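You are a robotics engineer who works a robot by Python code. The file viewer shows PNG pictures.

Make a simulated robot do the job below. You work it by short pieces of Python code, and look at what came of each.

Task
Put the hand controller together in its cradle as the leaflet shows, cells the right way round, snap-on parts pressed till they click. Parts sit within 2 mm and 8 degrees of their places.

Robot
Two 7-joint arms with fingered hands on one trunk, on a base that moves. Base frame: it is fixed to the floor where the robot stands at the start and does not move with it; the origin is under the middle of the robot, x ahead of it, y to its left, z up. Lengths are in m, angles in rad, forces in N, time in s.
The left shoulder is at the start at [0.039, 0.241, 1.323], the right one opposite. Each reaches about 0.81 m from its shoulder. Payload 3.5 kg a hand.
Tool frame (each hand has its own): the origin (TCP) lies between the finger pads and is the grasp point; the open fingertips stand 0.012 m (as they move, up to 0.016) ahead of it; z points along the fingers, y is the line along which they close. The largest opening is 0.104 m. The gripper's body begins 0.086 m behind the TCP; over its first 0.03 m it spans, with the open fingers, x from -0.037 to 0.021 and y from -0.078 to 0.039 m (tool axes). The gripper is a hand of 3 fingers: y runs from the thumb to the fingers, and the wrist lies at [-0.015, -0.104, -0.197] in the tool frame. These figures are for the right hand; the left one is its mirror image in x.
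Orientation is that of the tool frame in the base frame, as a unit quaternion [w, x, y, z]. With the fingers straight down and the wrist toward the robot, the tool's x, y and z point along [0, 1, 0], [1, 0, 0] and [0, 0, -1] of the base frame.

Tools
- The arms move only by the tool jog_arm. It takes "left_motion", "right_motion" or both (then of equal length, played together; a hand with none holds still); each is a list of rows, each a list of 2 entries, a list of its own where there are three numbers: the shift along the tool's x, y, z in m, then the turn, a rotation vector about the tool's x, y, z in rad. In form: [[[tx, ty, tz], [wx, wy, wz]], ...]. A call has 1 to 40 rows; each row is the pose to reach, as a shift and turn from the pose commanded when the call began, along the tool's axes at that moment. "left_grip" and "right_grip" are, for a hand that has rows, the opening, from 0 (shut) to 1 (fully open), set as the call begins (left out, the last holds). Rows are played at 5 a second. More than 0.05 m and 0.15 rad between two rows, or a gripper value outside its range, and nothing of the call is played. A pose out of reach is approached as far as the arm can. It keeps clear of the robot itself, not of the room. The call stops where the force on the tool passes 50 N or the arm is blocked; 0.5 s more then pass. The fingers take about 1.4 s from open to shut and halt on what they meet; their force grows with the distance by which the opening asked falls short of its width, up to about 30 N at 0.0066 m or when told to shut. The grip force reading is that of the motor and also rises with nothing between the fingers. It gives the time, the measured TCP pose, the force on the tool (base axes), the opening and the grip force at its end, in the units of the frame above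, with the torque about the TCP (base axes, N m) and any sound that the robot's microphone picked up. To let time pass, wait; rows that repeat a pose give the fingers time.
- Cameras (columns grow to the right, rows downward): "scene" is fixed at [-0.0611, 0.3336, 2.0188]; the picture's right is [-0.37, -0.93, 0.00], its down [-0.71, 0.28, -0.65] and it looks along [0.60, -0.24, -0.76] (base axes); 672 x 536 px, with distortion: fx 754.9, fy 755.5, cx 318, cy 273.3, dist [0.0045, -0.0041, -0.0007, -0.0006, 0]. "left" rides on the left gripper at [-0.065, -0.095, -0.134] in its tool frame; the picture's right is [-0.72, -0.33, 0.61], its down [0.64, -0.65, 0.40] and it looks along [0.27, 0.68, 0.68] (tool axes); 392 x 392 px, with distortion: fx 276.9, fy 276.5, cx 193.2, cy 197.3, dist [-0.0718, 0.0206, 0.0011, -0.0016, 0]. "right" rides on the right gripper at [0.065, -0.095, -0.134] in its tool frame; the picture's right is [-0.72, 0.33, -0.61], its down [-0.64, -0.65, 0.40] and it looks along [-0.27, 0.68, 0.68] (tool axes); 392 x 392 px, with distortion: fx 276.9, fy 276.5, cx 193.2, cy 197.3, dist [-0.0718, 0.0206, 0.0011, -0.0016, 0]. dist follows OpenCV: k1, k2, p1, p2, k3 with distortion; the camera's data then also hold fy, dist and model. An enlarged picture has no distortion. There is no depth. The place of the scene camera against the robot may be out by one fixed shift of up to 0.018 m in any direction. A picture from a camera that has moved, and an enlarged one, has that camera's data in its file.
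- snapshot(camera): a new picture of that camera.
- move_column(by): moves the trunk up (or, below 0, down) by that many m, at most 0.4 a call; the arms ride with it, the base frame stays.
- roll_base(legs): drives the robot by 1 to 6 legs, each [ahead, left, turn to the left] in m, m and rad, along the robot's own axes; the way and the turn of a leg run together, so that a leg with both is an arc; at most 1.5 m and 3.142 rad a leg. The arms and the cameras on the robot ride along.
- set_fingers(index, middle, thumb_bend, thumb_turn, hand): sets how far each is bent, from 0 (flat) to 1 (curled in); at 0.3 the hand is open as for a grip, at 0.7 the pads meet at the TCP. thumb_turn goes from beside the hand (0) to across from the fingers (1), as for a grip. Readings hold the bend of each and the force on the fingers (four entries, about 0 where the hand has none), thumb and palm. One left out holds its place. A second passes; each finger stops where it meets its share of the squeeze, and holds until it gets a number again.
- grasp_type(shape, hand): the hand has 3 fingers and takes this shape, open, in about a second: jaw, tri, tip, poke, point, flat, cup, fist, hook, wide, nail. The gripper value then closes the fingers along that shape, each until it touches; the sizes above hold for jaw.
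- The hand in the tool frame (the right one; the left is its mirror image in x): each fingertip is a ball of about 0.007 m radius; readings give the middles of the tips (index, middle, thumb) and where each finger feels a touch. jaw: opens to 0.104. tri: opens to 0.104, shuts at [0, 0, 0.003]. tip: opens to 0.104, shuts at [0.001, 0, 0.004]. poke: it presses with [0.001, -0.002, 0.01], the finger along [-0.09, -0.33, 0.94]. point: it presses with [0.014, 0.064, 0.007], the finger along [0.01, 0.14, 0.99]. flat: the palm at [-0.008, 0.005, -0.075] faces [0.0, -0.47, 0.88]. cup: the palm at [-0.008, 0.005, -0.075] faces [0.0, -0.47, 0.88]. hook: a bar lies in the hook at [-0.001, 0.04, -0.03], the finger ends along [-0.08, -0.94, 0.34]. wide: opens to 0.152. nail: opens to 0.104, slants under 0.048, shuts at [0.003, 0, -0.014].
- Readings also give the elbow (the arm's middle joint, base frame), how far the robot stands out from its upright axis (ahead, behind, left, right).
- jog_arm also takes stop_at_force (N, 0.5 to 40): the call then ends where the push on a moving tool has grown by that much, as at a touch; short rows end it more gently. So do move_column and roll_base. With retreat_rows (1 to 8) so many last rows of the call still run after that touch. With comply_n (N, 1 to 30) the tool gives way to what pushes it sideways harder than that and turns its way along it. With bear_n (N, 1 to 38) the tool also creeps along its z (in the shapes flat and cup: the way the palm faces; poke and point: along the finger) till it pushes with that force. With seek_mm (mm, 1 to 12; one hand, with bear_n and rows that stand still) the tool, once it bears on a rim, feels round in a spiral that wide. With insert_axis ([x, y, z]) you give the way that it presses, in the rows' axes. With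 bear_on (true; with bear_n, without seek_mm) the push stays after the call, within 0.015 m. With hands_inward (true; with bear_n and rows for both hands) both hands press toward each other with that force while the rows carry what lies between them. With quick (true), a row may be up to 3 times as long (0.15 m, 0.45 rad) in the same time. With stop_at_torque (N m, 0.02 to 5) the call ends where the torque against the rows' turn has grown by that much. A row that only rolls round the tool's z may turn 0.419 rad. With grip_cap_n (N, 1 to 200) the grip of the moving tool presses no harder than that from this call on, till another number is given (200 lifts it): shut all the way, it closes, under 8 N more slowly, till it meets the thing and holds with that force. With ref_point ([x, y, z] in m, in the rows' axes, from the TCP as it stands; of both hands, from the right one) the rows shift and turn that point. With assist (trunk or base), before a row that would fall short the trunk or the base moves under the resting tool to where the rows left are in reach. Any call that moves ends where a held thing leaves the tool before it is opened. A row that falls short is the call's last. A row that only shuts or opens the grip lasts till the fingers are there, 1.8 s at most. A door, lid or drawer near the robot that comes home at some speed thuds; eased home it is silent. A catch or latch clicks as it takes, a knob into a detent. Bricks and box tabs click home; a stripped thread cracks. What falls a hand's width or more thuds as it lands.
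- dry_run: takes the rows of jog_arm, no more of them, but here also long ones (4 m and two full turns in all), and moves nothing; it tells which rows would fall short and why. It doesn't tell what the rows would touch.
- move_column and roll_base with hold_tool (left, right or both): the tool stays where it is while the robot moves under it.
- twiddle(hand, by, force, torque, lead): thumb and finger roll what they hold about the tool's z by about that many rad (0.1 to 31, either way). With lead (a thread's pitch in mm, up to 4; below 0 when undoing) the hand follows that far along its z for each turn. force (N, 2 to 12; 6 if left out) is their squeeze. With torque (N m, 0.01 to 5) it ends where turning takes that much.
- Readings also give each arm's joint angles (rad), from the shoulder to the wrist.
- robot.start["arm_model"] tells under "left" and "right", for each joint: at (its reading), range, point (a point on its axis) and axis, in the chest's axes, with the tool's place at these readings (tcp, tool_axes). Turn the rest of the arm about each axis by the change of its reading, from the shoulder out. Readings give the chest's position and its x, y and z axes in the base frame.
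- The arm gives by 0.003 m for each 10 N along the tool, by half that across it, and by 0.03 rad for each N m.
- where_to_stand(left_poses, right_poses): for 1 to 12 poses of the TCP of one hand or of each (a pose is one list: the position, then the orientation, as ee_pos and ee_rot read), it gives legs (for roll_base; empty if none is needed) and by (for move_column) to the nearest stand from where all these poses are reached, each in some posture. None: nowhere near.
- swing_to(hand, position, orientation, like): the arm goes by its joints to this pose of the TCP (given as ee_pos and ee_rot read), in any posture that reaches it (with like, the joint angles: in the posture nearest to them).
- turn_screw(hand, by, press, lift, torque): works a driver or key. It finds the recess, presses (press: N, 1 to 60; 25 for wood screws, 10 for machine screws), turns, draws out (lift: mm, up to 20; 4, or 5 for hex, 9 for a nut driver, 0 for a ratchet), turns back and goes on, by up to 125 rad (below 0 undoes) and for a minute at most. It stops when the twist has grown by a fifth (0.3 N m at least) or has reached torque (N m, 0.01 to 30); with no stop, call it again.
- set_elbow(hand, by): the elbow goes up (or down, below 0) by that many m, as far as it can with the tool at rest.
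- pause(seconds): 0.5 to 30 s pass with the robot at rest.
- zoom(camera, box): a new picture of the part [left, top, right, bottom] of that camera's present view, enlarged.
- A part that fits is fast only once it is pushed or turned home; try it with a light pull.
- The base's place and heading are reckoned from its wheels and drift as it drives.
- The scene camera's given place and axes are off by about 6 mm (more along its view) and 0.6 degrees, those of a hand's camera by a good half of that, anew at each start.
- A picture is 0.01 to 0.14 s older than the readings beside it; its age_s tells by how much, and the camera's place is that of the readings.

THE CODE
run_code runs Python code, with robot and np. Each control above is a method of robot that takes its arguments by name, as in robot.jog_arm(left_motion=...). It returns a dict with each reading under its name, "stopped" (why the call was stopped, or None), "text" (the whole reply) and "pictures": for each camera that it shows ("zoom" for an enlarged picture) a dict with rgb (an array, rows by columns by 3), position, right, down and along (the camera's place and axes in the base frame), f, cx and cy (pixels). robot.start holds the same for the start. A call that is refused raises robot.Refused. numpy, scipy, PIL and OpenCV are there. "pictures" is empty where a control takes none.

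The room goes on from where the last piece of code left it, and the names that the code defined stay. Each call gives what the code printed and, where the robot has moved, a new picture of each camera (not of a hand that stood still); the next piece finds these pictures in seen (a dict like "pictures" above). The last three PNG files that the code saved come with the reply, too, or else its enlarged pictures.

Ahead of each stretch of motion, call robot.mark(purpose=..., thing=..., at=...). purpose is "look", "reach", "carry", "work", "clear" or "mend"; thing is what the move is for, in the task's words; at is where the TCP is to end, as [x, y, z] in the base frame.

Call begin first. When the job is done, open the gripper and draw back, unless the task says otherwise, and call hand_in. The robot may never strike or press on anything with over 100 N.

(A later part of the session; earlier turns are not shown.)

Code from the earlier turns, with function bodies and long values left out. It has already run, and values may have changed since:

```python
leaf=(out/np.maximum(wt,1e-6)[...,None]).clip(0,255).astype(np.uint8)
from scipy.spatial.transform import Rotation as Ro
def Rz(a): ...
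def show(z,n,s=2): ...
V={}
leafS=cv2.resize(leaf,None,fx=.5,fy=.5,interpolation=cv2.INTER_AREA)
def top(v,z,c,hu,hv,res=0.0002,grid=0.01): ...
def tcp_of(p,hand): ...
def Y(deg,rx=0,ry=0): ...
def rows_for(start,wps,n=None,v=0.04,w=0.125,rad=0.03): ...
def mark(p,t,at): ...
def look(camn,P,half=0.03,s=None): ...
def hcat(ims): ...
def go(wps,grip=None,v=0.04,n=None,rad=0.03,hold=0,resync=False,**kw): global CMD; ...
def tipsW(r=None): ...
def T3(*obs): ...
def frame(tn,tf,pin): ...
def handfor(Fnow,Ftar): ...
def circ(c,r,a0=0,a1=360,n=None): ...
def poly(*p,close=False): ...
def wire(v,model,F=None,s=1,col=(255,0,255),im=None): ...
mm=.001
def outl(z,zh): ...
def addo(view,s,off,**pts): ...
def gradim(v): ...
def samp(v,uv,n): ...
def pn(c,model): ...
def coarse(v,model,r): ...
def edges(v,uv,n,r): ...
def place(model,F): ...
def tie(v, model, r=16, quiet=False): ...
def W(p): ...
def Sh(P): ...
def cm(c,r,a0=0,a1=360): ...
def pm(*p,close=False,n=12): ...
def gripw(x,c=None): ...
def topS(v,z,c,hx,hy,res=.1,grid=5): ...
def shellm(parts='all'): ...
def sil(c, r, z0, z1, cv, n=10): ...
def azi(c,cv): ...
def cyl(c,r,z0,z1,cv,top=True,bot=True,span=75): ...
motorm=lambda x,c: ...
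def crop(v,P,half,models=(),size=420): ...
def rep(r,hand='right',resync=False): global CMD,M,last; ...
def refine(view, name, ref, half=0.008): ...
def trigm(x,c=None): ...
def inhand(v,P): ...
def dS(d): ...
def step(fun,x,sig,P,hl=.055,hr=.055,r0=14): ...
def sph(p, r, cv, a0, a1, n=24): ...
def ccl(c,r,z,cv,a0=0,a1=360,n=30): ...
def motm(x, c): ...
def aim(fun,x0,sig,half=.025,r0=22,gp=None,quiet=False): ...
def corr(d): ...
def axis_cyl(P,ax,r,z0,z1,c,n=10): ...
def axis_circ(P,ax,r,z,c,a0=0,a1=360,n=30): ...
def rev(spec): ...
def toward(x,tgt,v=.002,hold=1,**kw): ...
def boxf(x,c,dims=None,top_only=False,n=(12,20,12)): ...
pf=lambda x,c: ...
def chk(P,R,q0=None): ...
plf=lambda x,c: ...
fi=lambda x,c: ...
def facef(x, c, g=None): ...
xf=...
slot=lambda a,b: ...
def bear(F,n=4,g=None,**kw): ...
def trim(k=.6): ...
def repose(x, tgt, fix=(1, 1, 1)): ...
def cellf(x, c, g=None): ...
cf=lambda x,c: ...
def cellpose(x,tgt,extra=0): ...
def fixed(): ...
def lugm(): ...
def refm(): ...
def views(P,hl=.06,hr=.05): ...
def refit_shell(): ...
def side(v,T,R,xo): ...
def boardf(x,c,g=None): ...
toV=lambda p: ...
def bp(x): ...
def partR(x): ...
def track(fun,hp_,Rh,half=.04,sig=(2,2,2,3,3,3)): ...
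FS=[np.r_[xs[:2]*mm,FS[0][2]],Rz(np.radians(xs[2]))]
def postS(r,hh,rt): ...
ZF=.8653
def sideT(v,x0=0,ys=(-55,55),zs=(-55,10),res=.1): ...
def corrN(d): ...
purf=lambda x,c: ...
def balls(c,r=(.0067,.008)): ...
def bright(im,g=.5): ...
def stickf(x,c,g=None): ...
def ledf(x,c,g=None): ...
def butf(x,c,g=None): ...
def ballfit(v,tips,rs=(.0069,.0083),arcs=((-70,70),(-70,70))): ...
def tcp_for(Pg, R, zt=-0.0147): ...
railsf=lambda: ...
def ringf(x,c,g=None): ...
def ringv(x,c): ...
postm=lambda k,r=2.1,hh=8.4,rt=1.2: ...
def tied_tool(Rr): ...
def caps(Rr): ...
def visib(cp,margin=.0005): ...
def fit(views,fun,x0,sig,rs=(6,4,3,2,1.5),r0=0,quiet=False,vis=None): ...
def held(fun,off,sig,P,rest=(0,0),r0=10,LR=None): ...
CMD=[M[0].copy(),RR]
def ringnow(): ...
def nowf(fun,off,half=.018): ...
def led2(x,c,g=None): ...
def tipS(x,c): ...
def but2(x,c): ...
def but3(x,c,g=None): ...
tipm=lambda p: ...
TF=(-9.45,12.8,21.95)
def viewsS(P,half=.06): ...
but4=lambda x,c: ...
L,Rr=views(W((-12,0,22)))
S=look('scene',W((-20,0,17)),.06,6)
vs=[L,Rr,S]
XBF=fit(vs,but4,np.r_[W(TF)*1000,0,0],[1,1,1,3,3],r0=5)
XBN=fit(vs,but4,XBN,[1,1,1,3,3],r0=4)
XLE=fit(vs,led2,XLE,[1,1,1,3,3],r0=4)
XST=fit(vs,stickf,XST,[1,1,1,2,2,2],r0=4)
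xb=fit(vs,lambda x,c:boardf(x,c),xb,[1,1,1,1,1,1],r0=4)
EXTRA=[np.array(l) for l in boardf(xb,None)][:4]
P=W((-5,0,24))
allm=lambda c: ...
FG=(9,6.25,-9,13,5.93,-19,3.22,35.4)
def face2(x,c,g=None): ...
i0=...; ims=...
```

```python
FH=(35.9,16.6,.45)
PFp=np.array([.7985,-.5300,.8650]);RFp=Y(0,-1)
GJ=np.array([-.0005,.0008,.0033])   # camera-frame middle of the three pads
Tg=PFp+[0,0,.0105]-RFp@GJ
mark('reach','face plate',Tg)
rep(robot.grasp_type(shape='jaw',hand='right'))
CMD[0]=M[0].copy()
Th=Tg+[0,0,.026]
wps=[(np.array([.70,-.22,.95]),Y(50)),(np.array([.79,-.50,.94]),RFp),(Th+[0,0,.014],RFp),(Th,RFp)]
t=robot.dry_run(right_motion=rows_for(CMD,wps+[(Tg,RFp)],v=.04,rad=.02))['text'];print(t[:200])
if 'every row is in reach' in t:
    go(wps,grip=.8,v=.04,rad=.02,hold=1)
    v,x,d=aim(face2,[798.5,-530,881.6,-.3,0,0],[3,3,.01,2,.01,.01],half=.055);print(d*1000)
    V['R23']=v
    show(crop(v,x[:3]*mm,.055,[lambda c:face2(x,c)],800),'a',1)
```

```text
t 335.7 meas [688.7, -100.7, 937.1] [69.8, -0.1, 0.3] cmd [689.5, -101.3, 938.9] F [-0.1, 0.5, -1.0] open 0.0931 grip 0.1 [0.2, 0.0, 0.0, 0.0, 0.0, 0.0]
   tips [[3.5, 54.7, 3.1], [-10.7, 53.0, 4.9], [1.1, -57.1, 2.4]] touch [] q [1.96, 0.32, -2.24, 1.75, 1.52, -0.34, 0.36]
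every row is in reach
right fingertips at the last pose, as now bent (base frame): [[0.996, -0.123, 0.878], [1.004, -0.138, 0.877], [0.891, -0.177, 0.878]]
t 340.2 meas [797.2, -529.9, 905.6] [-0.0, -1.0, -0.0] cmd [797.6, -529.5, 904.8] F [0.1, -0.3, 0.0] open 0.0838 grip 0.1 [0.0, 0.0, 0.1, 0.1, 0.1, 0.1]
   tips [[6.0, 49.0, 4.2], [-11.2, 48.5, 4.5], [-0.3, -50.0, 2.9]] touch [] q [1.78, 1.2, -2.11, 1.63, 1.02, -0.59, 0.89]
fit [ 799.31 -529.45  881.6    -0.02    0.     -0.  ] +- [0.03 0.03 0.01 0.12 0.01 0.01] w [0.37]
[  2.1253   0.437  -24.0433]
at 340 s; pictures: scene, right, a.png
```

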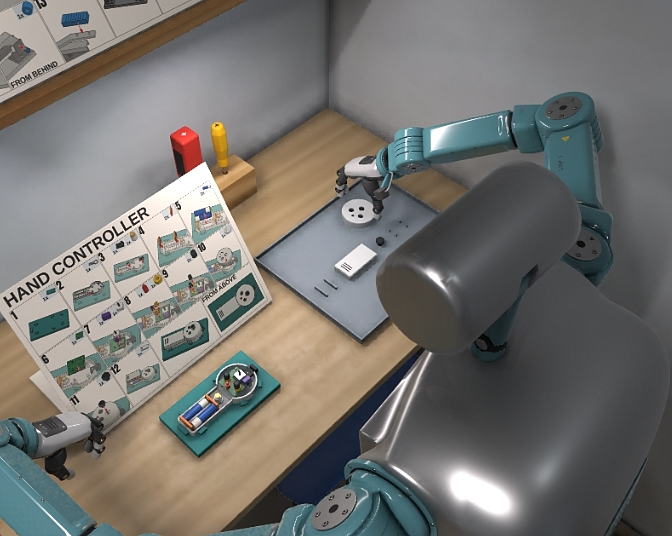

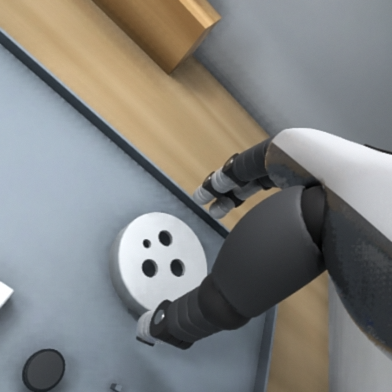

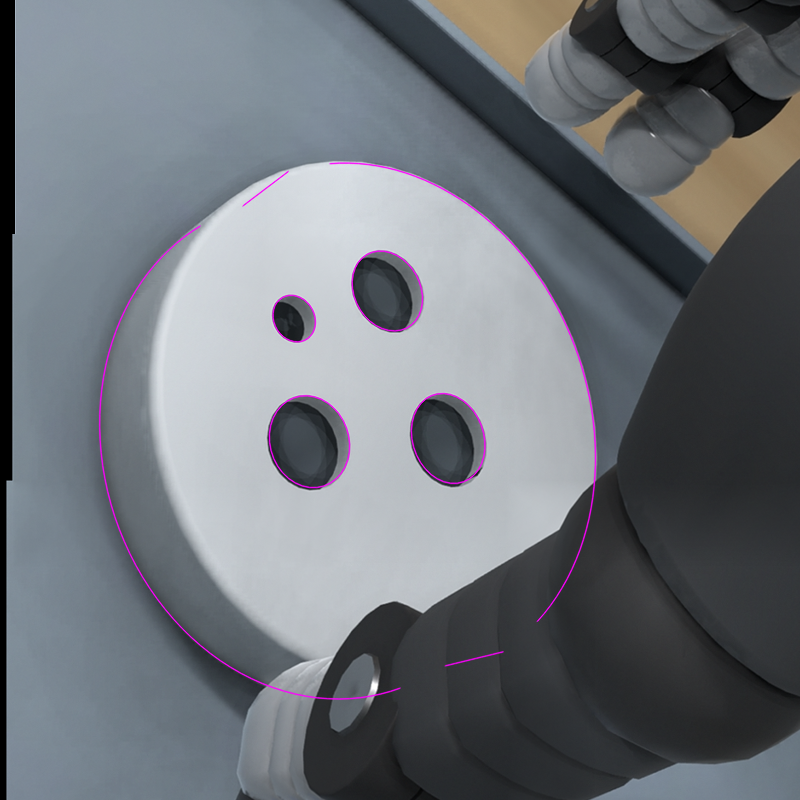

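```python
def face2(x,c,g=None):
    r,hh,e=g if g is not None else FH
    R=Rz(np.radians(x[3]-90))@Ro.from_rotvec(np.radians([x[4],x[5],0])).as_matrix();P=np.array(x[:3])*mm;ax=R[:,2]
    gg=FG;o=place([cm((gg[0],0,0),gg[1]),cm((gg[2],gg[3],0),gg[4]),cm((gg[2],-gg[3],0),gg[4]),cm((gg[5],0,0),gg[6])],(P,R))
    return o+[axis_circ(P,ax,r-e,-e,c,95,265,60),axis_circ(P,ax,r,-hh,c,-68,68,60)]
trim(.7)
go([(CMD[0]+[.0013,.0012,-.010],RFp),(np.r_[CMD[0][:2]+[.0013,.0012],.8788],RFp)],v=.008,rad=.004,hold=0)
v,x,d=aim(face2,x,[3,3,.01,2,.01,.01],half=.055,r0=14);print(M[1].T@d*1000)
show(crop(v,x[:3]*mm,.055,[lambda c:face2(x,c)],700),'a',1)
```

```text
t 341.8 meas [798.5, -529.1, 879.2] [-0.0, -1.0, -0.1] cmd [798.6, -528.6, 878.8] F [-0.4, 0.3, 0.0] open 0.0838 grip 0.0 [0.1, 0.0, 0.0, 0.0, 0.0, 0.0]
   tips [[6.0, 49.0, 4.2], [-11.2, 48.5, 4.5], [-0.3, -50.0, 2.9]] touch [] q [1.74, 1.16, -2.15, 1.58, 0.96, -0.52, 0.97]
fit [ 799.55 -529.32  881.6     0.03    0.     -0.  ] +- [0.03 0.02 0.01 0.12 0.01 0.01] w [0.41]
[-0.1766  1.1187 -2.4107]
at 342 s; pictures: scene, right, a.png
```

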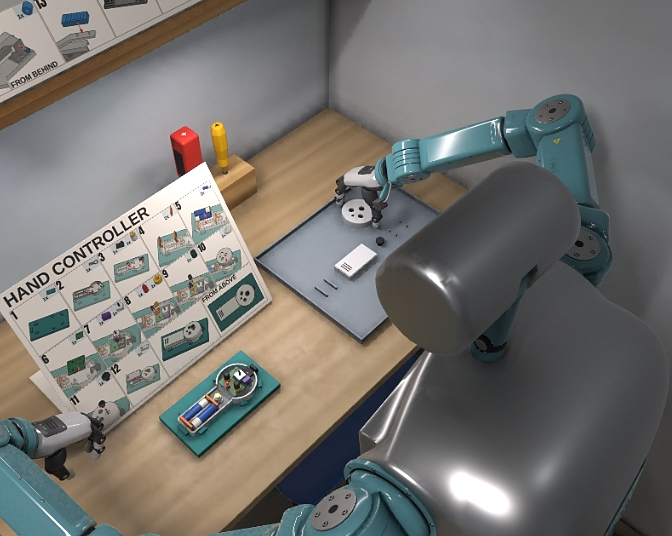

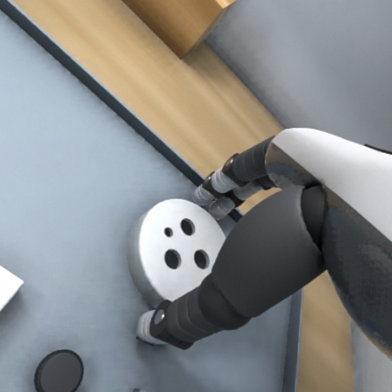

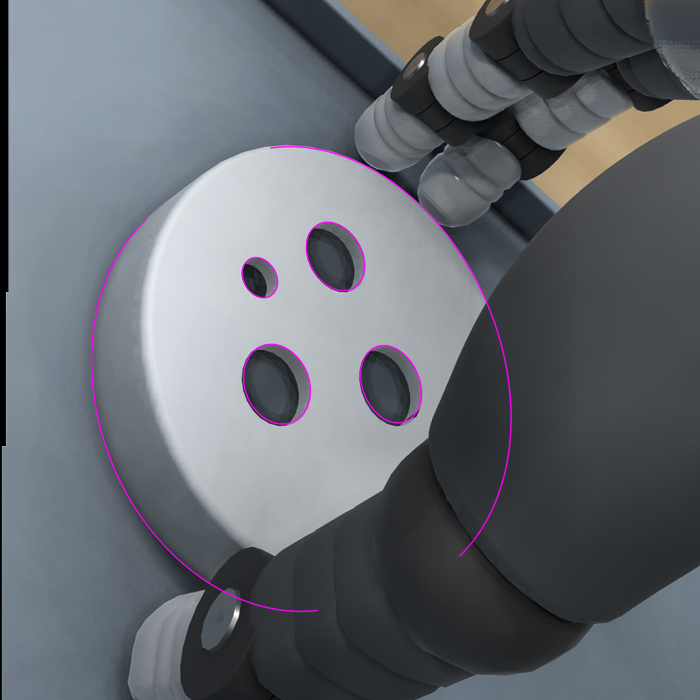

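```python
go([(CMD[0]+[0,0,-.0006],RFp)],grip=0,n=2,hold=3,grip_cap_n=7)
TFa=(-.9,-.15,31.7)
mark('carry','face plate',W(TFa)-[0,0,.003])
v,x,d=aim(face2,x,[3,3,.3,2,1,1],half=.055,r0=10);print(M[1].T@d*1000)
go([(CMD[0]+[0,0,.022],RFp)],v=.007,rad=.002)
v,x,d=aim(face2,np.r_[x[:2],x[2]+22,x[3:]],[3,3,2,2,3,3],half=.055,r0=10);print(M[1].T@d*1000)
show(crop(v,x[:3]*mm,.055,[lambda c:face2(x,c)],700),'a',1)
```

```text
t 343.8 meas [798.0, -529.4, 878.0] [-0.0, -1.0, -0.1] cmd [798.6, -528.6, 878.2] F [0.1, 0.1, 0.6] open 0.0659 grip 7.2 [3.2, 2.9, 0.0, 0.1, 6.0, 0.0]
   tips [[6.1, 40.0, 3.4], [-11.3, 39.5, 4.1], [-0.5, -41.2, 3.4]] touch [[5.3, 34.4, 4.2], [-9.8, 33.9, 3.4], [-1.2, -36.4, 3.3]] q [1.74, 1.16, -2.15, 1.58, 0.95, -0.52, 0.98]
fit [ 798.61 -529.81  881.48    0.64    0.37    0.03] +- [0.13 0.07 0.17 0.14 0.15 0.15] w [0.39]
[-0.4561  0.72   -3.5125]
t 345.3 meas [798.4, -529.1, 899.7] [-0.0, -1.0, -0.1] cmd [798.6, -528.6, 900.2] F [-0.2, -0.5, -0.6] open 0.0659 grip 7.3 [3.2, 2.9, 0.0, 0.0, 6.1, 0.0]
   tips [[6.1, 40.0, 3.4], [-11.3, 39.5, 4.1], [1.2, -40.7, 3.4]] touch [[5.1, 35.5, 4.0], [-10.5, 34.4, 4.7], [-1.6, -36.2, 2.8]] q [1.79, 1.19, -2.14, 1.62, 1.0, -0.57, 0.92]
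fit [ 799.4  -529.6   902.61    0.46    0.48    0.99] +- [0.1  0.05 0.15 0.14 0.16 0.17] w [0.44]
[-0.4669  1.0228 -2.944 ]
at 345 s; pictures: scene, right, a.png
```

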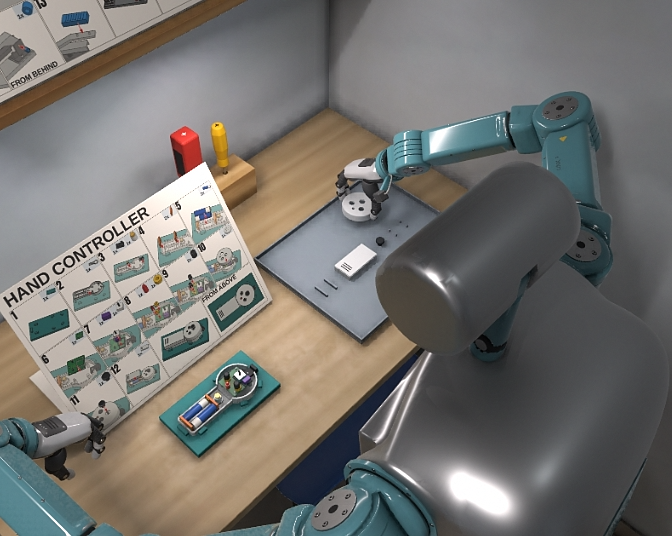

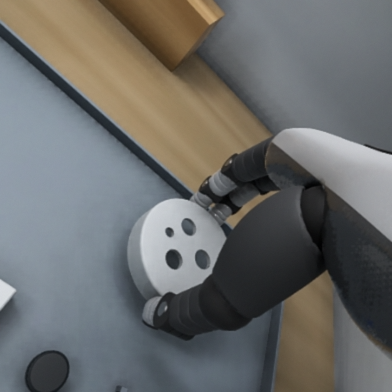

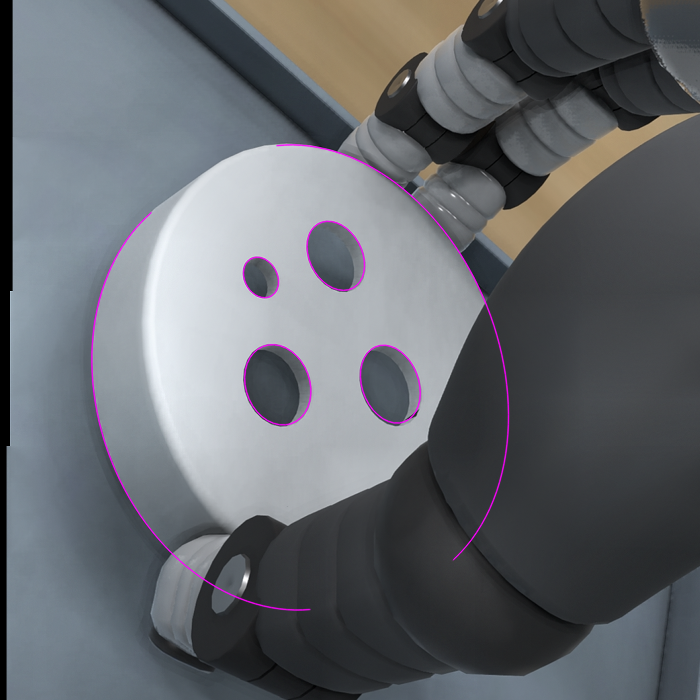

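```python
offF=np.array([0,-.0003,-.0038])
Tq=W((TFa[0],TFa[1],61))-RFp@offF
go([(np.array([.77,-.49,.94]),RFp),(np.array([.68,-.34,.945]),RFp),(np.r_[Tq[:2]+[0,-.03],.942],RFp),(Tq,RFp)],v=.032,rad=.03,hold=1)
def viewsF(P,half=.075):
    L=look('left',P,half);L['d']=np.array([.9,1.1,.1,-.9,1.4,-.9])*mm;tie(L,refm(),6)
    Rr=look('right',P+[0,.015,0],half+.015,4);T,R=tcp_of(Rr,'right');Rr['d']=np.r_[M[0]-T,0,0,0];tie(Rr,refm(),12)
    S=look('scene',P+[0,.02,0],half+.015,6);S['d']=np.zeros(6);tie(S,refm(),5)
    return L,Rr,S
L,Rr,S=viewsF(W((-20,0,35)))
T_,R_=tied_tool(Rr)
x=fit([L,Rr,S],face2,np.r_[(T_+R_@offF)*1000,.4,0,0],[2,2,2,2,2,2],r0=10);print(Sh(x[:3]*mm),R_.T@(x[:3]*mm-T_)*1000)
P=W((-5,0,40))
show(hcat([crop(v,P,.06,[lambda c:face2(x,c),refm()],640) for v in (L,Rr,S)]),'a',1)
```

```text
t 349.3 meas [674.9, -66.8, 930.0] [-0.1, -1.0, -0.2] cmd [674.7, -67.2, 930.8] F [0.5, -1.1, 0.2] open 0.0658 grip 6.4 [3.6, 2.9, 0.0, 0.0, 6.1, 0.1]
   tips [[6.1, 40.0, 3.4], [-10.9, 39.1, 4.3], [1.2, -40.7, 3.4]] touch [[5.3, 34.9, 4.4], [-10.2, 34.5, 4.3], [-1.5, -36.5, 3.8]] q [1.64, 0.08, -1.85, 1.77, 0.83, -1.5, 1.92]
tie left [ 2. -1.] q 0.78 d [-0.4  0.5  0.1 -0.2  1.5  5. ] rms 0.54
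tie right [-5.  1.] q 0.48 d [ 1.3 -1.1  1.2 -2.6 -0.4  5.7] rms 0.57
tie scene [1. 1.] q 0.66 d [ 0.6 -0.1 -0.6 -0.2  0.   0.5] rms 0.70
fit [676.53 -67.59 933.49   0.15  -0.01   0.54] +- [0.04 0.04 0.03 0.14 0.09 0.08] w [0.61, 0.46, 0.33]
[-0.5388  2.008  59.8924] [-0.5096  0.4937 -3.3962]
at 349 s; pictures: scene, right, a.png
```

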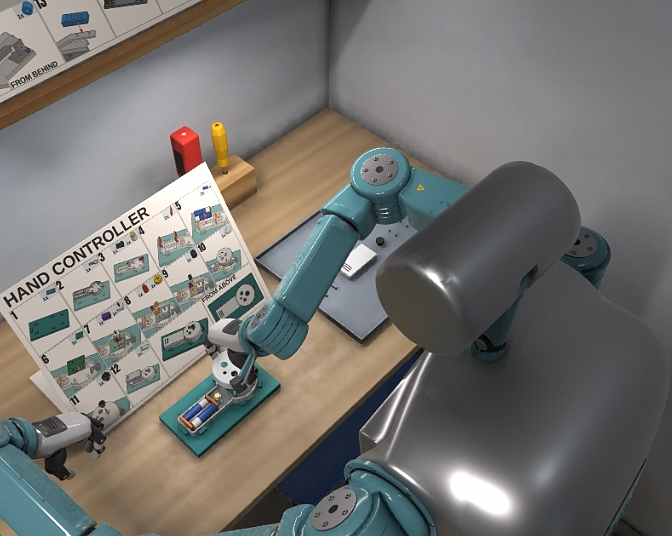

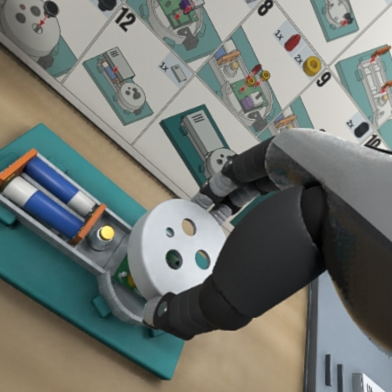

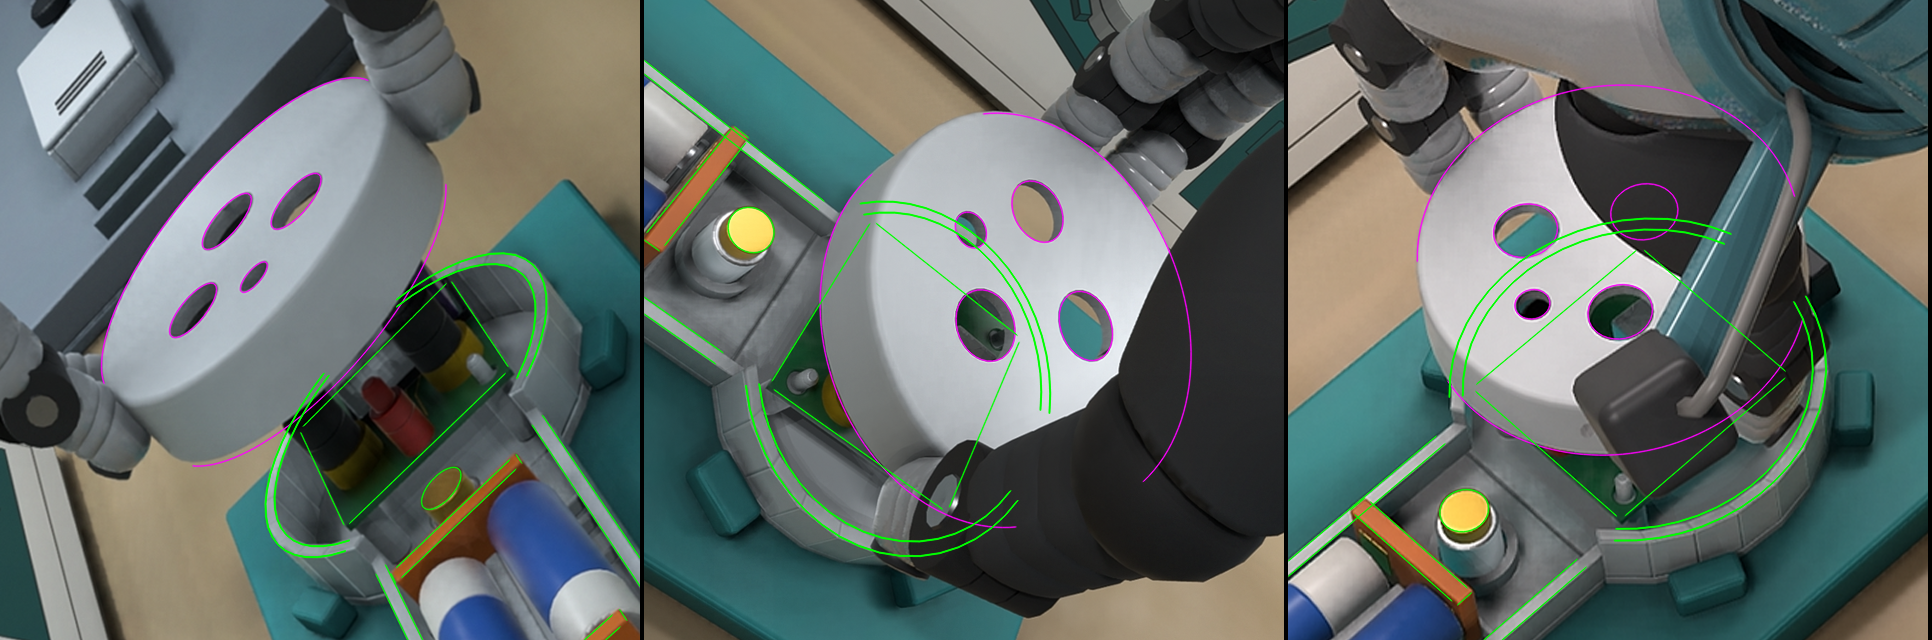

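```python
EXb=EXTRA;EXTRA=[]
v0=dict(vs[2]);v0['d']=np.zeros(6);m=[(l-FS[0])@FS[1] for l in refm()]
xs2=fit([v0],lambda x,c:place(m,(np.r_[x[:2]*mm,FS[0][2]],Rz(np.radians(x[2])))),[*FS[0][:2]*1000,np.degrees(np.arctan2(FS[1][1,0],FS[1][0,0]))],[1,1,.5],rs=(3,2,1.5),r0=5)
print('old',FS[0]*1000,np.degrees(np.arctan2(FS[1][1,0],FS[1][0,0])))
FS=[np.r_[xs2[:2]*mm,FS[0][2]],Rz(np.radians(xs2[2]))]
for vv in vs:
    if vv['cam']=='scene': vv['d']=np.zeros(6)
    tie(vv,refm(),5)
XBF=fit(vs,but4,XBF,[1,1,1,3,3],r0=4,quiet=True);XBN=fit(vs,but4,XBN,[1,1,1,3,3],r0=4,quiet=True);XLE=fit(vs,led2,XLE,[1,1,1,3,3],r0=4,quiet=True);XST=fit(vs,stickf,XST,[1,1,1,2,2,2],r0=4,quiet=True)
xb=fit(vs,lambda x,c:boardf(x,c),xb,[1,1,1,1,1,1],r0=4,quiet=True)
for n_,xx,hh in [('F',XBF,12),('N',XBN,12),('LED',XLE,14),('stick',np.r_[XST[:3],0,0],20),('board',np.r_[xb[:3],0,0],0)]: print(n_,Sh((xx[:3]+hh*np.r_[np.radians(xx[3:5]),1])*mm).round(2))
L['d']=np.array([.9,1.1,.1,-.9,1.4,-.9])*mm;tie(L,refm(),6);T,R=tcp_of(Rr,'right');Rr['d']=np.r_[M[0]-T,0,0,0];tie(Rr,refm(),12);S['d']=np.zeros(6);tie(S,refm(),5)
xx=fit([L,Rr,S],lambda x,c:face2(x[:6],c,x[6:]),np.r_[x,35.9,15.7,.45],[2,2,2,2,2,2,.3,1,.2],r0=4);print(Sh(xx[:3]*mm))
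x=xx[:6];FH=xx[6:]
show(hcat([crop(v,P,.05,[lambda c:face2(x,c)],640) for v in (L,Rr,S)]),'a',1)
```

```text
fit [673.72 -68.2  -89.97] +- [0.04 0.04 0.04] w [0.76]
old [674.5268 -68.1419 873.6   ] -89.53688905237536
tie left [-1.  2.] q 0.77 d [ 0.9  1.1  0.1 -1.   1.5 -0.5] rms 0.52
tie right [3. 1.] q 0.61 d [ 0.7  1.  -0.5  0.3 -0.1 -0.6] rms 0.51
tie scene [0. 0.] q 0.96 d [-0.1  0.1  0.2 -0.   0.   0. ] rms 0.39
F [-10.07  12.85  33.84]
N [-10.29 -13.11  33.76]
LED [-20.27  -0.02  30.84]
stick [ 7.98 -0.53 36.54]
board [-3.16 -0.5  16.68]
tie left [1. 0.] q 0.88 d [ 1.   0.6  0.2  0.1  1.3 -1. ] rms 0.51
tie right [-5.  0.] q 0.60 d [ 1.1 -1.1  1.2 -0.5 -0.2  0.9] rms 0.48
tie scene [0. 0.] q 0.77 d [ 0.3 -0.1 -0.4 -0.   0.   0.1] rms 0.43
fit [675.78 -67.6  933.5   -0.34   0.03   0.66  36.    15.7    0.46] +- [0.03 0.04 0.04 0.13 0.09 0.11 0.07 0.1  0.06] w [0.77, 0.59, 0.41]
[-0.6033  2.0579 59.9022]
at 349 s; pictures: a.png
```

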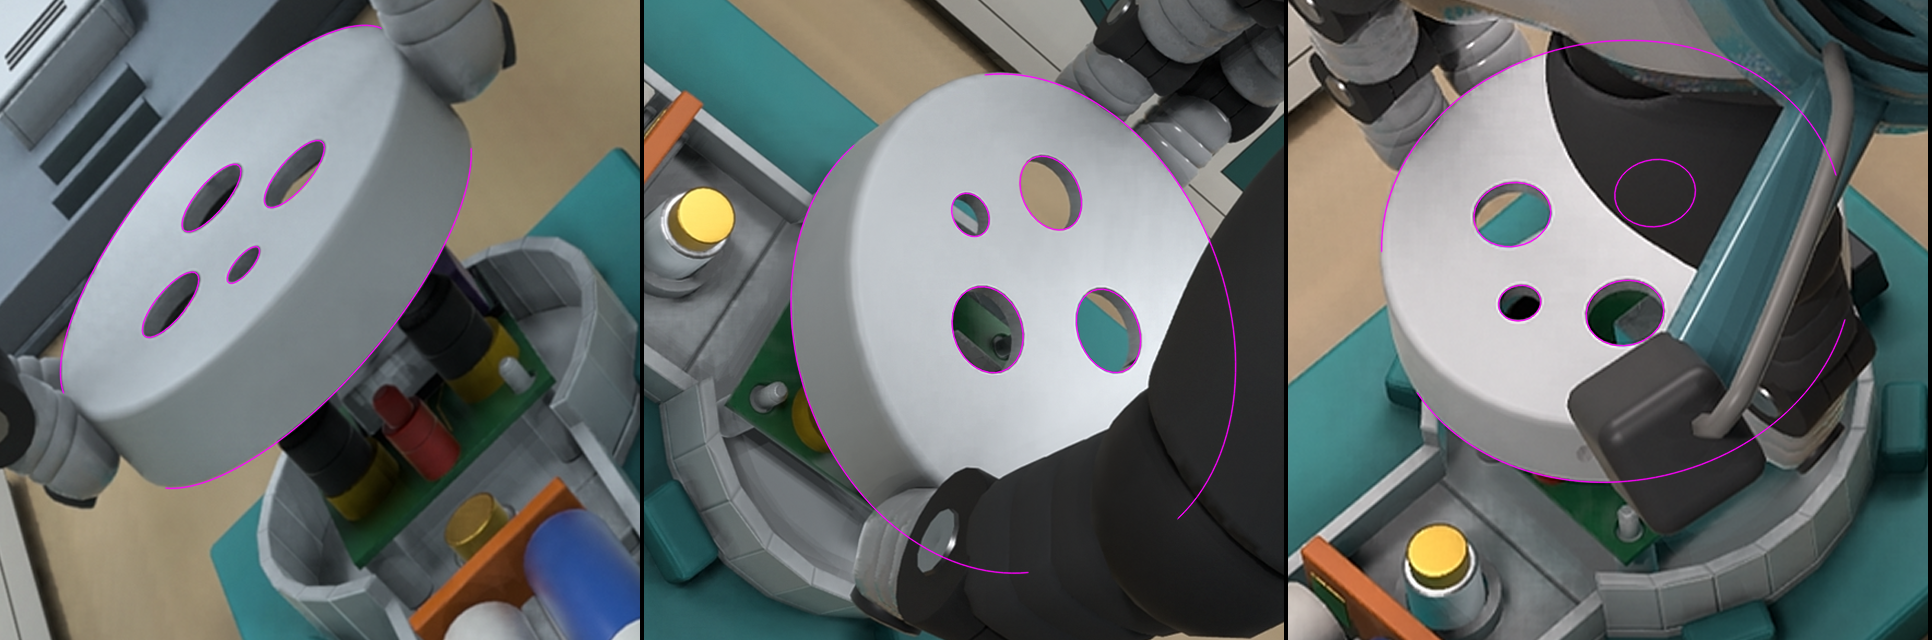

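```python
TFa=(-.95,-.1,31.0)
Rn=Ro.from_rotvec(FS[1]@np.radians([0,-.5,.1])).as_matrix()@CMD[1]
d=W((TFa[0],TFa[1],39.6))-x[:3]*mm
go([(CMD[0]+[d[0],d[1],-.008],Rn),(CMD[0]+d,Rn)],v=.006,rad=.003,hold=1)
def facenow(z,xp):
    L,Rr,S=viewsF(W((-20,0,25)));T_,R_=tied_tool(Rr)
    x=fit([L,Rr,S],face2,np.r_[(T_+R_@offF)*1000,xp[3:]],[2,2,2,2,2,2],r0=6);print('  in shell',Sh(x[:3]*mm).round(2),'in hand',(R_.T@(x[:3]*mm-T_)*1000).round(2))
    show(hcat([crop(v,W((-5,0,z)),.048,[lambda c:face2(x,c)],640) for v in (L,Rr,S)]),'a',1)
    return L,Rr,S,x
offF=np.array([-.0005,.0005,-.0034])
L,Rr,S,x=facenow(30,x)
```

```text
t 350.9 meas [674.1, -67.5, 911.3] [-0.0, -1.0, -0.1] cmd [672.6, -66.9, 910.5] F [0.7, -0.1, -0.7] open 0.0658 grip 6.8 [3.6, 2.8, 0.0, 0.0, 6.1, 0.0]
   tips [[6.1, 40.0, 3.4], [-10.9, 39.1, 4.3], [0.2, -41.5, 3.7]] touch [[4.3, 35.3, 4.0], [-8.6, 33.9, 3.4], [-0.5, -35.5, 3.2]] q [1.62, 0.07, -1.89, 1.75, 0.8, -1.47, 1.94]
tie left [1. 1.] q 0.73 d [ 0.7  0.1  0.5  1.5  0.  -0.9] rms 0.52
tie right [ 2. -6.] q 0.64 d [-0.3 -0.4 -0.6 -0.1  0.7 -0.2] rms 0.49
tie scene [0. 0.] q 0.67 d [ 0.   0.  -0.1 -0.   0.   0. ] rms 0.44
fit [673.88 -68.02 913.66  -0.11   0.11   0.9 ] +- [0.03 0.03 0.03 0.14 0.09 0.07] w [0.71, 0.53, 0.37]
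  in shell [-0.18  0.16 40.06] in hand [-0.34  0.25 -3.59]
at 351 s; pictures: scene, right, a.png
```

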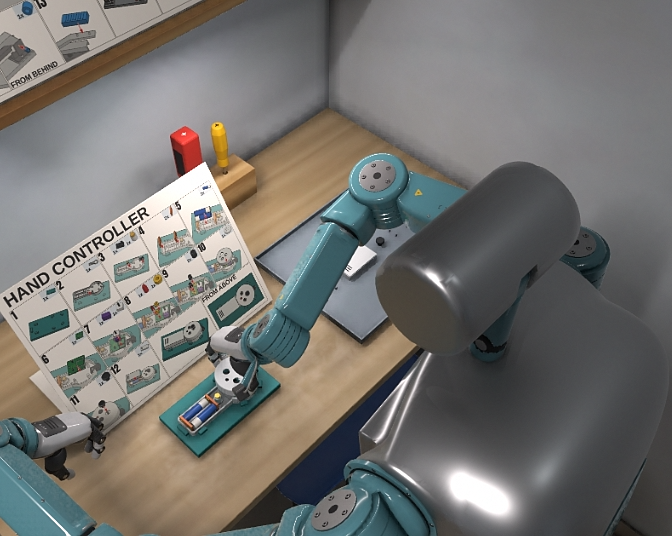

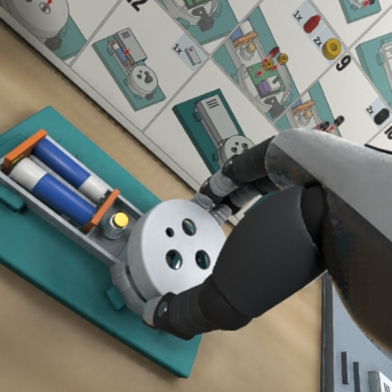

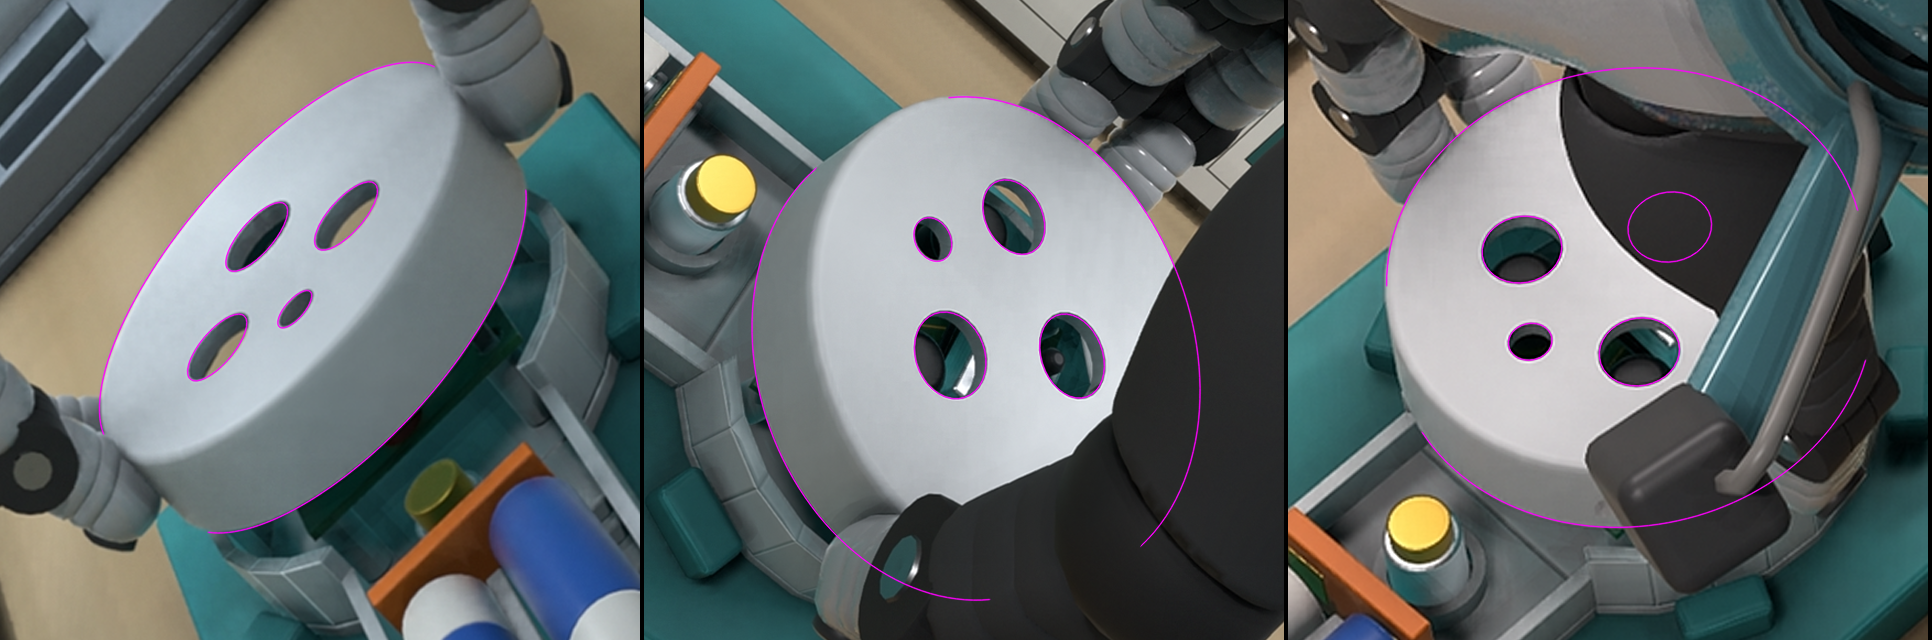

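```python
Rn=Ro.from_rotvec(FS[1]@np.radians([0,-.4,0])).as_matrix()@CMD[1]
d=W((TFa[0]+.1,TFa[1],35.4))-x[:3]*mm
go([(CMD[0]+[d[0],d[1],-.0015],Rn),(CMD[0]+d,Rn)],v=.0015,rad=.0007,hold=0)
L,Rr,S,x=facenow(28,x)
```

```text
t 352.2 meas [673.3, -66.5, 906.8] [-0.0, -1.0, -0.8] cmd [672.3, -66.2, 905.8] F [-0.1, 0.3, -0.8] open 0.0658 grip 7.0 [3.7, 3.2, 0.0, 0.0, 6.4, 0.0]
   tips [[5.9, 38.5, 4.5], [-9.8, 40.1, 3.9], [-1.1, -40.2, 2.9]] touch [[5.2, 34.9, 4.3], [-9.1, 35.2, 4.4], [-1.4, -36.1, 2.7]] q [1.61, 0.05, -1.9, 1.74, 0.8, -1.48, 1.94]
tie left [1. 0.] q 0.74 d [ 0.6  0.3  0.7  2.   0.1 -0.5] rms 0.51
tie right [ 2. -4.] q 0.61 d [ 0.3 -0.1 -1.4  1.1  2.4 -0.4] rms 0.58
tie scene [0. 0.] q 0.68 d [ 0.1 -0.  -0.2  0.  -0.  -0. ] rms 0.45
fit [673.27 -67.21 909.37   0.97   0.18  -1.2 ] +- [0.04 0.04 0.04 0.15 0.1  0.08] w [0.57, 0.42, 0.24]
  in shell [-0.99 -0.45 35.77] in hand [-0.58  0.36 -3.48]
at 352 s; pictures: scene, right, a.png
```

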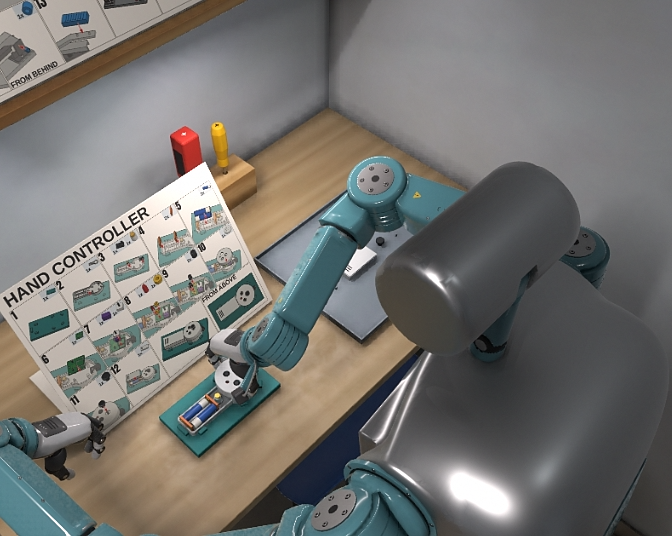

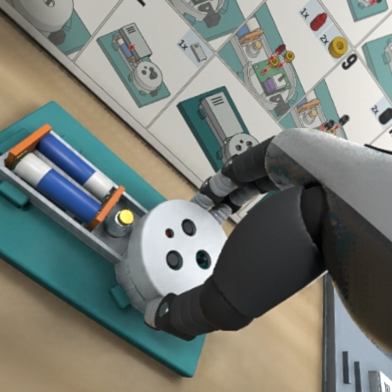

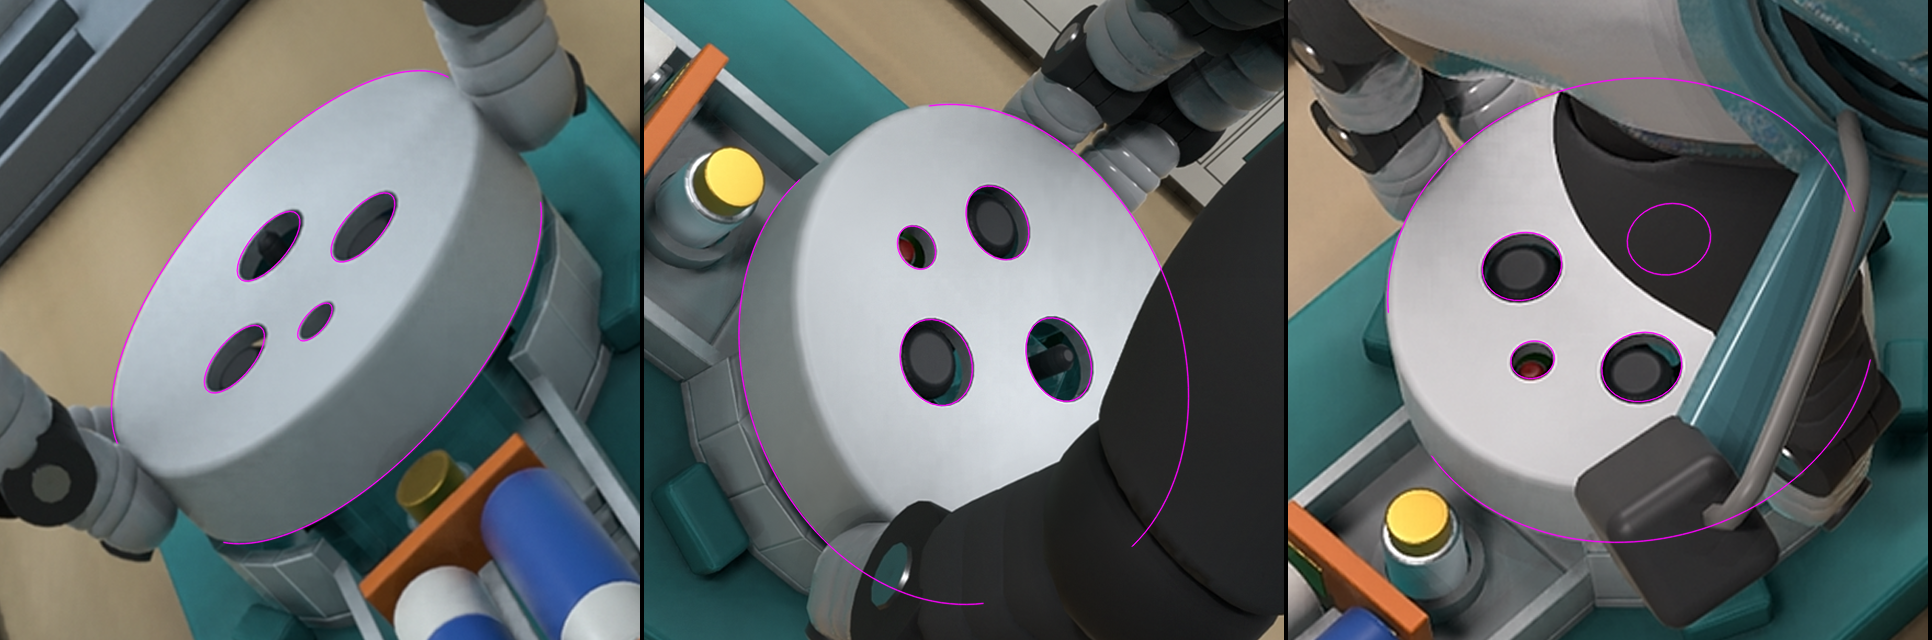

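```python
mark('work','face plate',CMD[0]-[0,0,.005])
Rn=Ro.from_rotvec(FS[1]@np.radians([0,.6,-.8])).as_matrix()@CMD[1]
go([(CMD[0]+dS((.1,.35,-.6)),Rn),(CMD[0]+dS((.15,.4,-2.0)),Rn)],v=.001,rad=.0003,hold=0)
L,Rr,S,x=facenow(28,x)
```

```text
t 353.4 meas [672.9, -66.5, 904.1] [-0.6, -1.0, -0.1] cmd [672.7, -66.4, 903.8] F [0.3, -1.3, -1.2] open 0.0658 grip 6.7 [3.7, 3.1, 0.0, 0.1, 6.1, 0.0]
   tips [[5.9, 38.5, 4.5], [-9.8, 40.1, 3.9], [-0.6, -40.5, 2.9]] touch [[4.0, 34.8, 3.9], [-9.1, 34.7, 3.2], [-1.7, -35.8, 3.0]] q [1.6, 0.06, -1.9, 1.74, 0.78, -1.47, 1.95]
tie left [1. 1.] q 0.73 d [ 0.6  0.5 -0.1 -0.6 -0.5 -1. ] rms 0.56
tie right [ 1. -2.] q 0.59 d [ 1.3  0.1 -0.6 -0.9 -0.1  0.4] rms 0.53
tie scene [0. 0.] q 0.69 d [-0.1  0.1  0.1 -0.   0.   0. ] rms 0.42
fit [673.29 -66.88 907.01  -0.03   0.19  -0.87] +- [0.03 0.03 0.03 0.12 0.08 0.07] w [0.81, 0.63, 0.4]
  in shell [-1.32 -0.43 33.41] in hand [-0.39  0.18 -3.95]
at 353 s; pictures: scene, a.png
```

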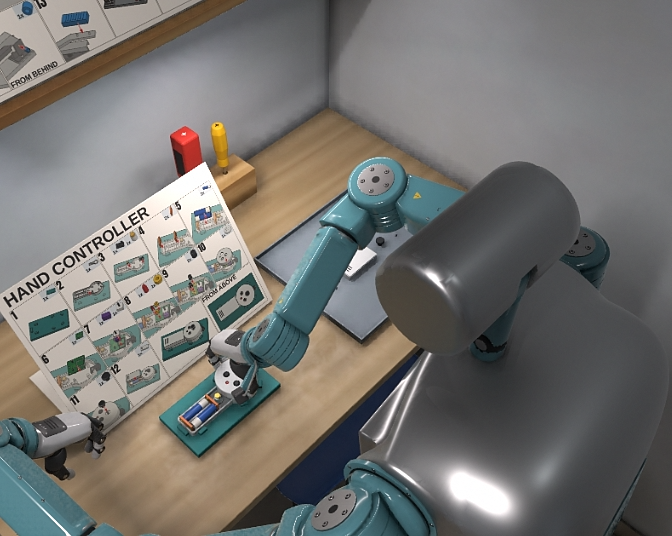

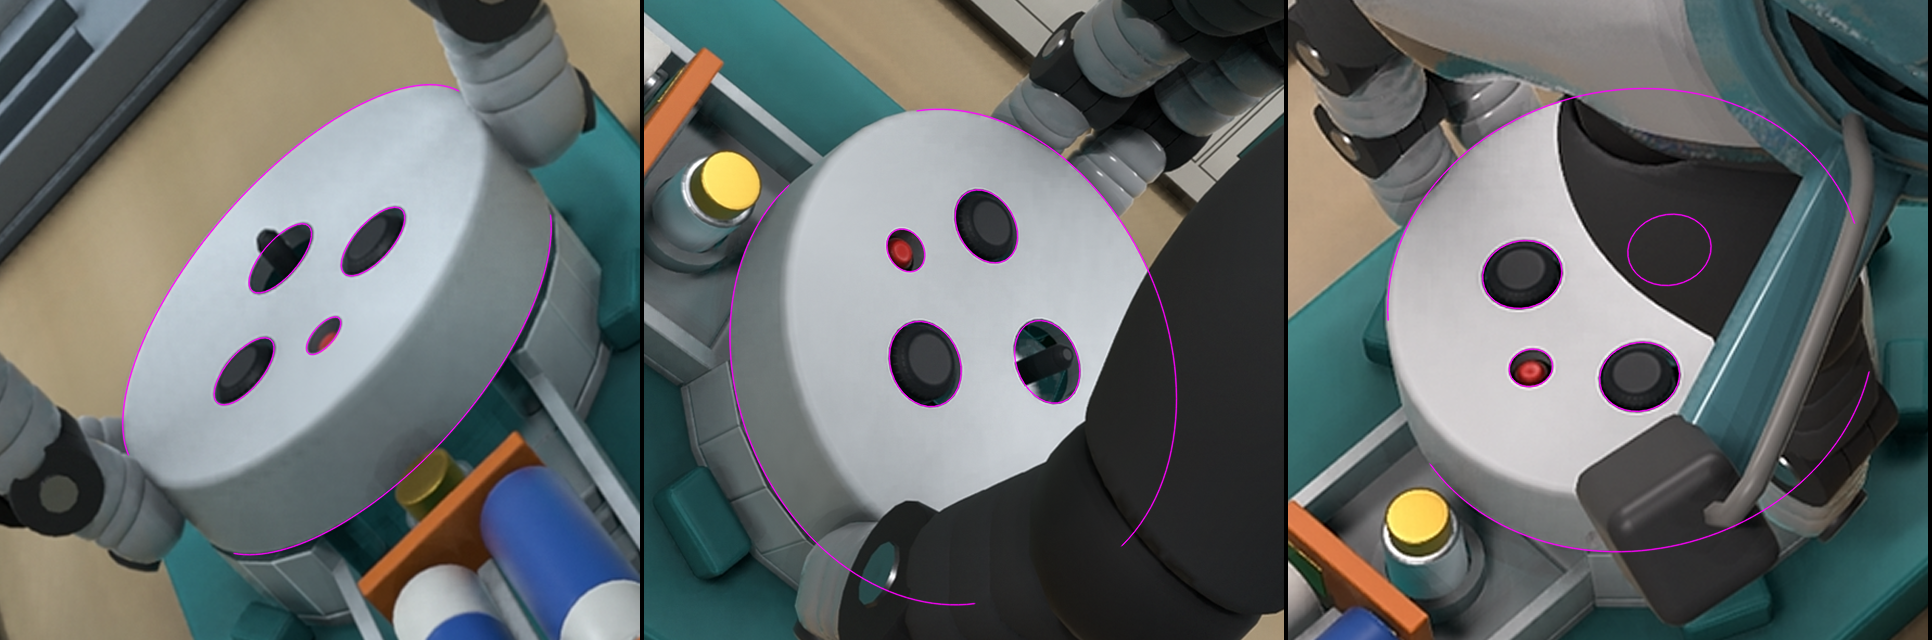

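```python
go([(CMD[0]+dS((.5,.35,-.4)),CMD[1])],v=.001,hold=0)
bear(6,5)
L,Rr,S,x=facenow(28,x)
```

```text
t 354.0 meas [673.8, -67.2, 903.6] [-0.6, -1.0, -0.2] cmd [673.1, -66.9, 903.4] F [-0.6, -1.1, -0.2] open 0.0658 grip 6.9 [3.7, 2.8, 0.1, 0.1, 6.1, 0.0]
   tips [[5.9, 38.5, 4.5], [-9.5, 38.9, 4.7], [1.2, -40.7, 2.8]] touch [[5.2, 35.5, 4.3], [-9.1, 33.3, 4.7], [0.3, -36.2, 2.3]] q [1.6, 0.06, -1.9, 1.74, 0.78, -1.47, 1.95]
t 355.4 meas [674.4, -67.6, 900.8] [-0.6, -1.0, -0.1] cmd [673.1, -66.9, 903.4] F [-0.4, -0.7, 4.3] open 0.0651 grip 6.6 [3.5, 3.1, 0.1, 0.1, 7.0, 0.0]
   tips [[5.9, 38.5, 4.5], [-10.2, 38.8, 2.6], [1.2, -40.7, 2.8]] touch [[5.2, 35.2, 3.7], [-9.2, 33.8, 3.7], [0.3, -35.6, 2.7]] q [1.59, 0.06, -1.9, 1.73, 0.78, -1.47, 1.95]
   >> heard: snap
tie left [1. 1.] q 0.68 d [ 0.7  0.9 -0.  -1.1 -1.  -1.9] rms 0.54
tie right [ 3. -4.] q 0.58 d [-0.7  0.5 -0.4  0.1  1.1  0.1] rms 0.55
tie scene [0. 0.] q 0.69 d [ 0.2 -0.1 -0.3  0.   0.  -0. ] rms 0.44
fit [673.53 -67.45 904.96  -1.08   0.08  -0.1 ] +- [0.04 0.03 0.04 0.13 0.09 0.08] w [0.66, 0.51, 0.44]
  in shell [-0.75 -0.19 31.36] in hand [ 0.12 -0.35 -5.05]
at 355 s; pictures: scene, right, a.png
```

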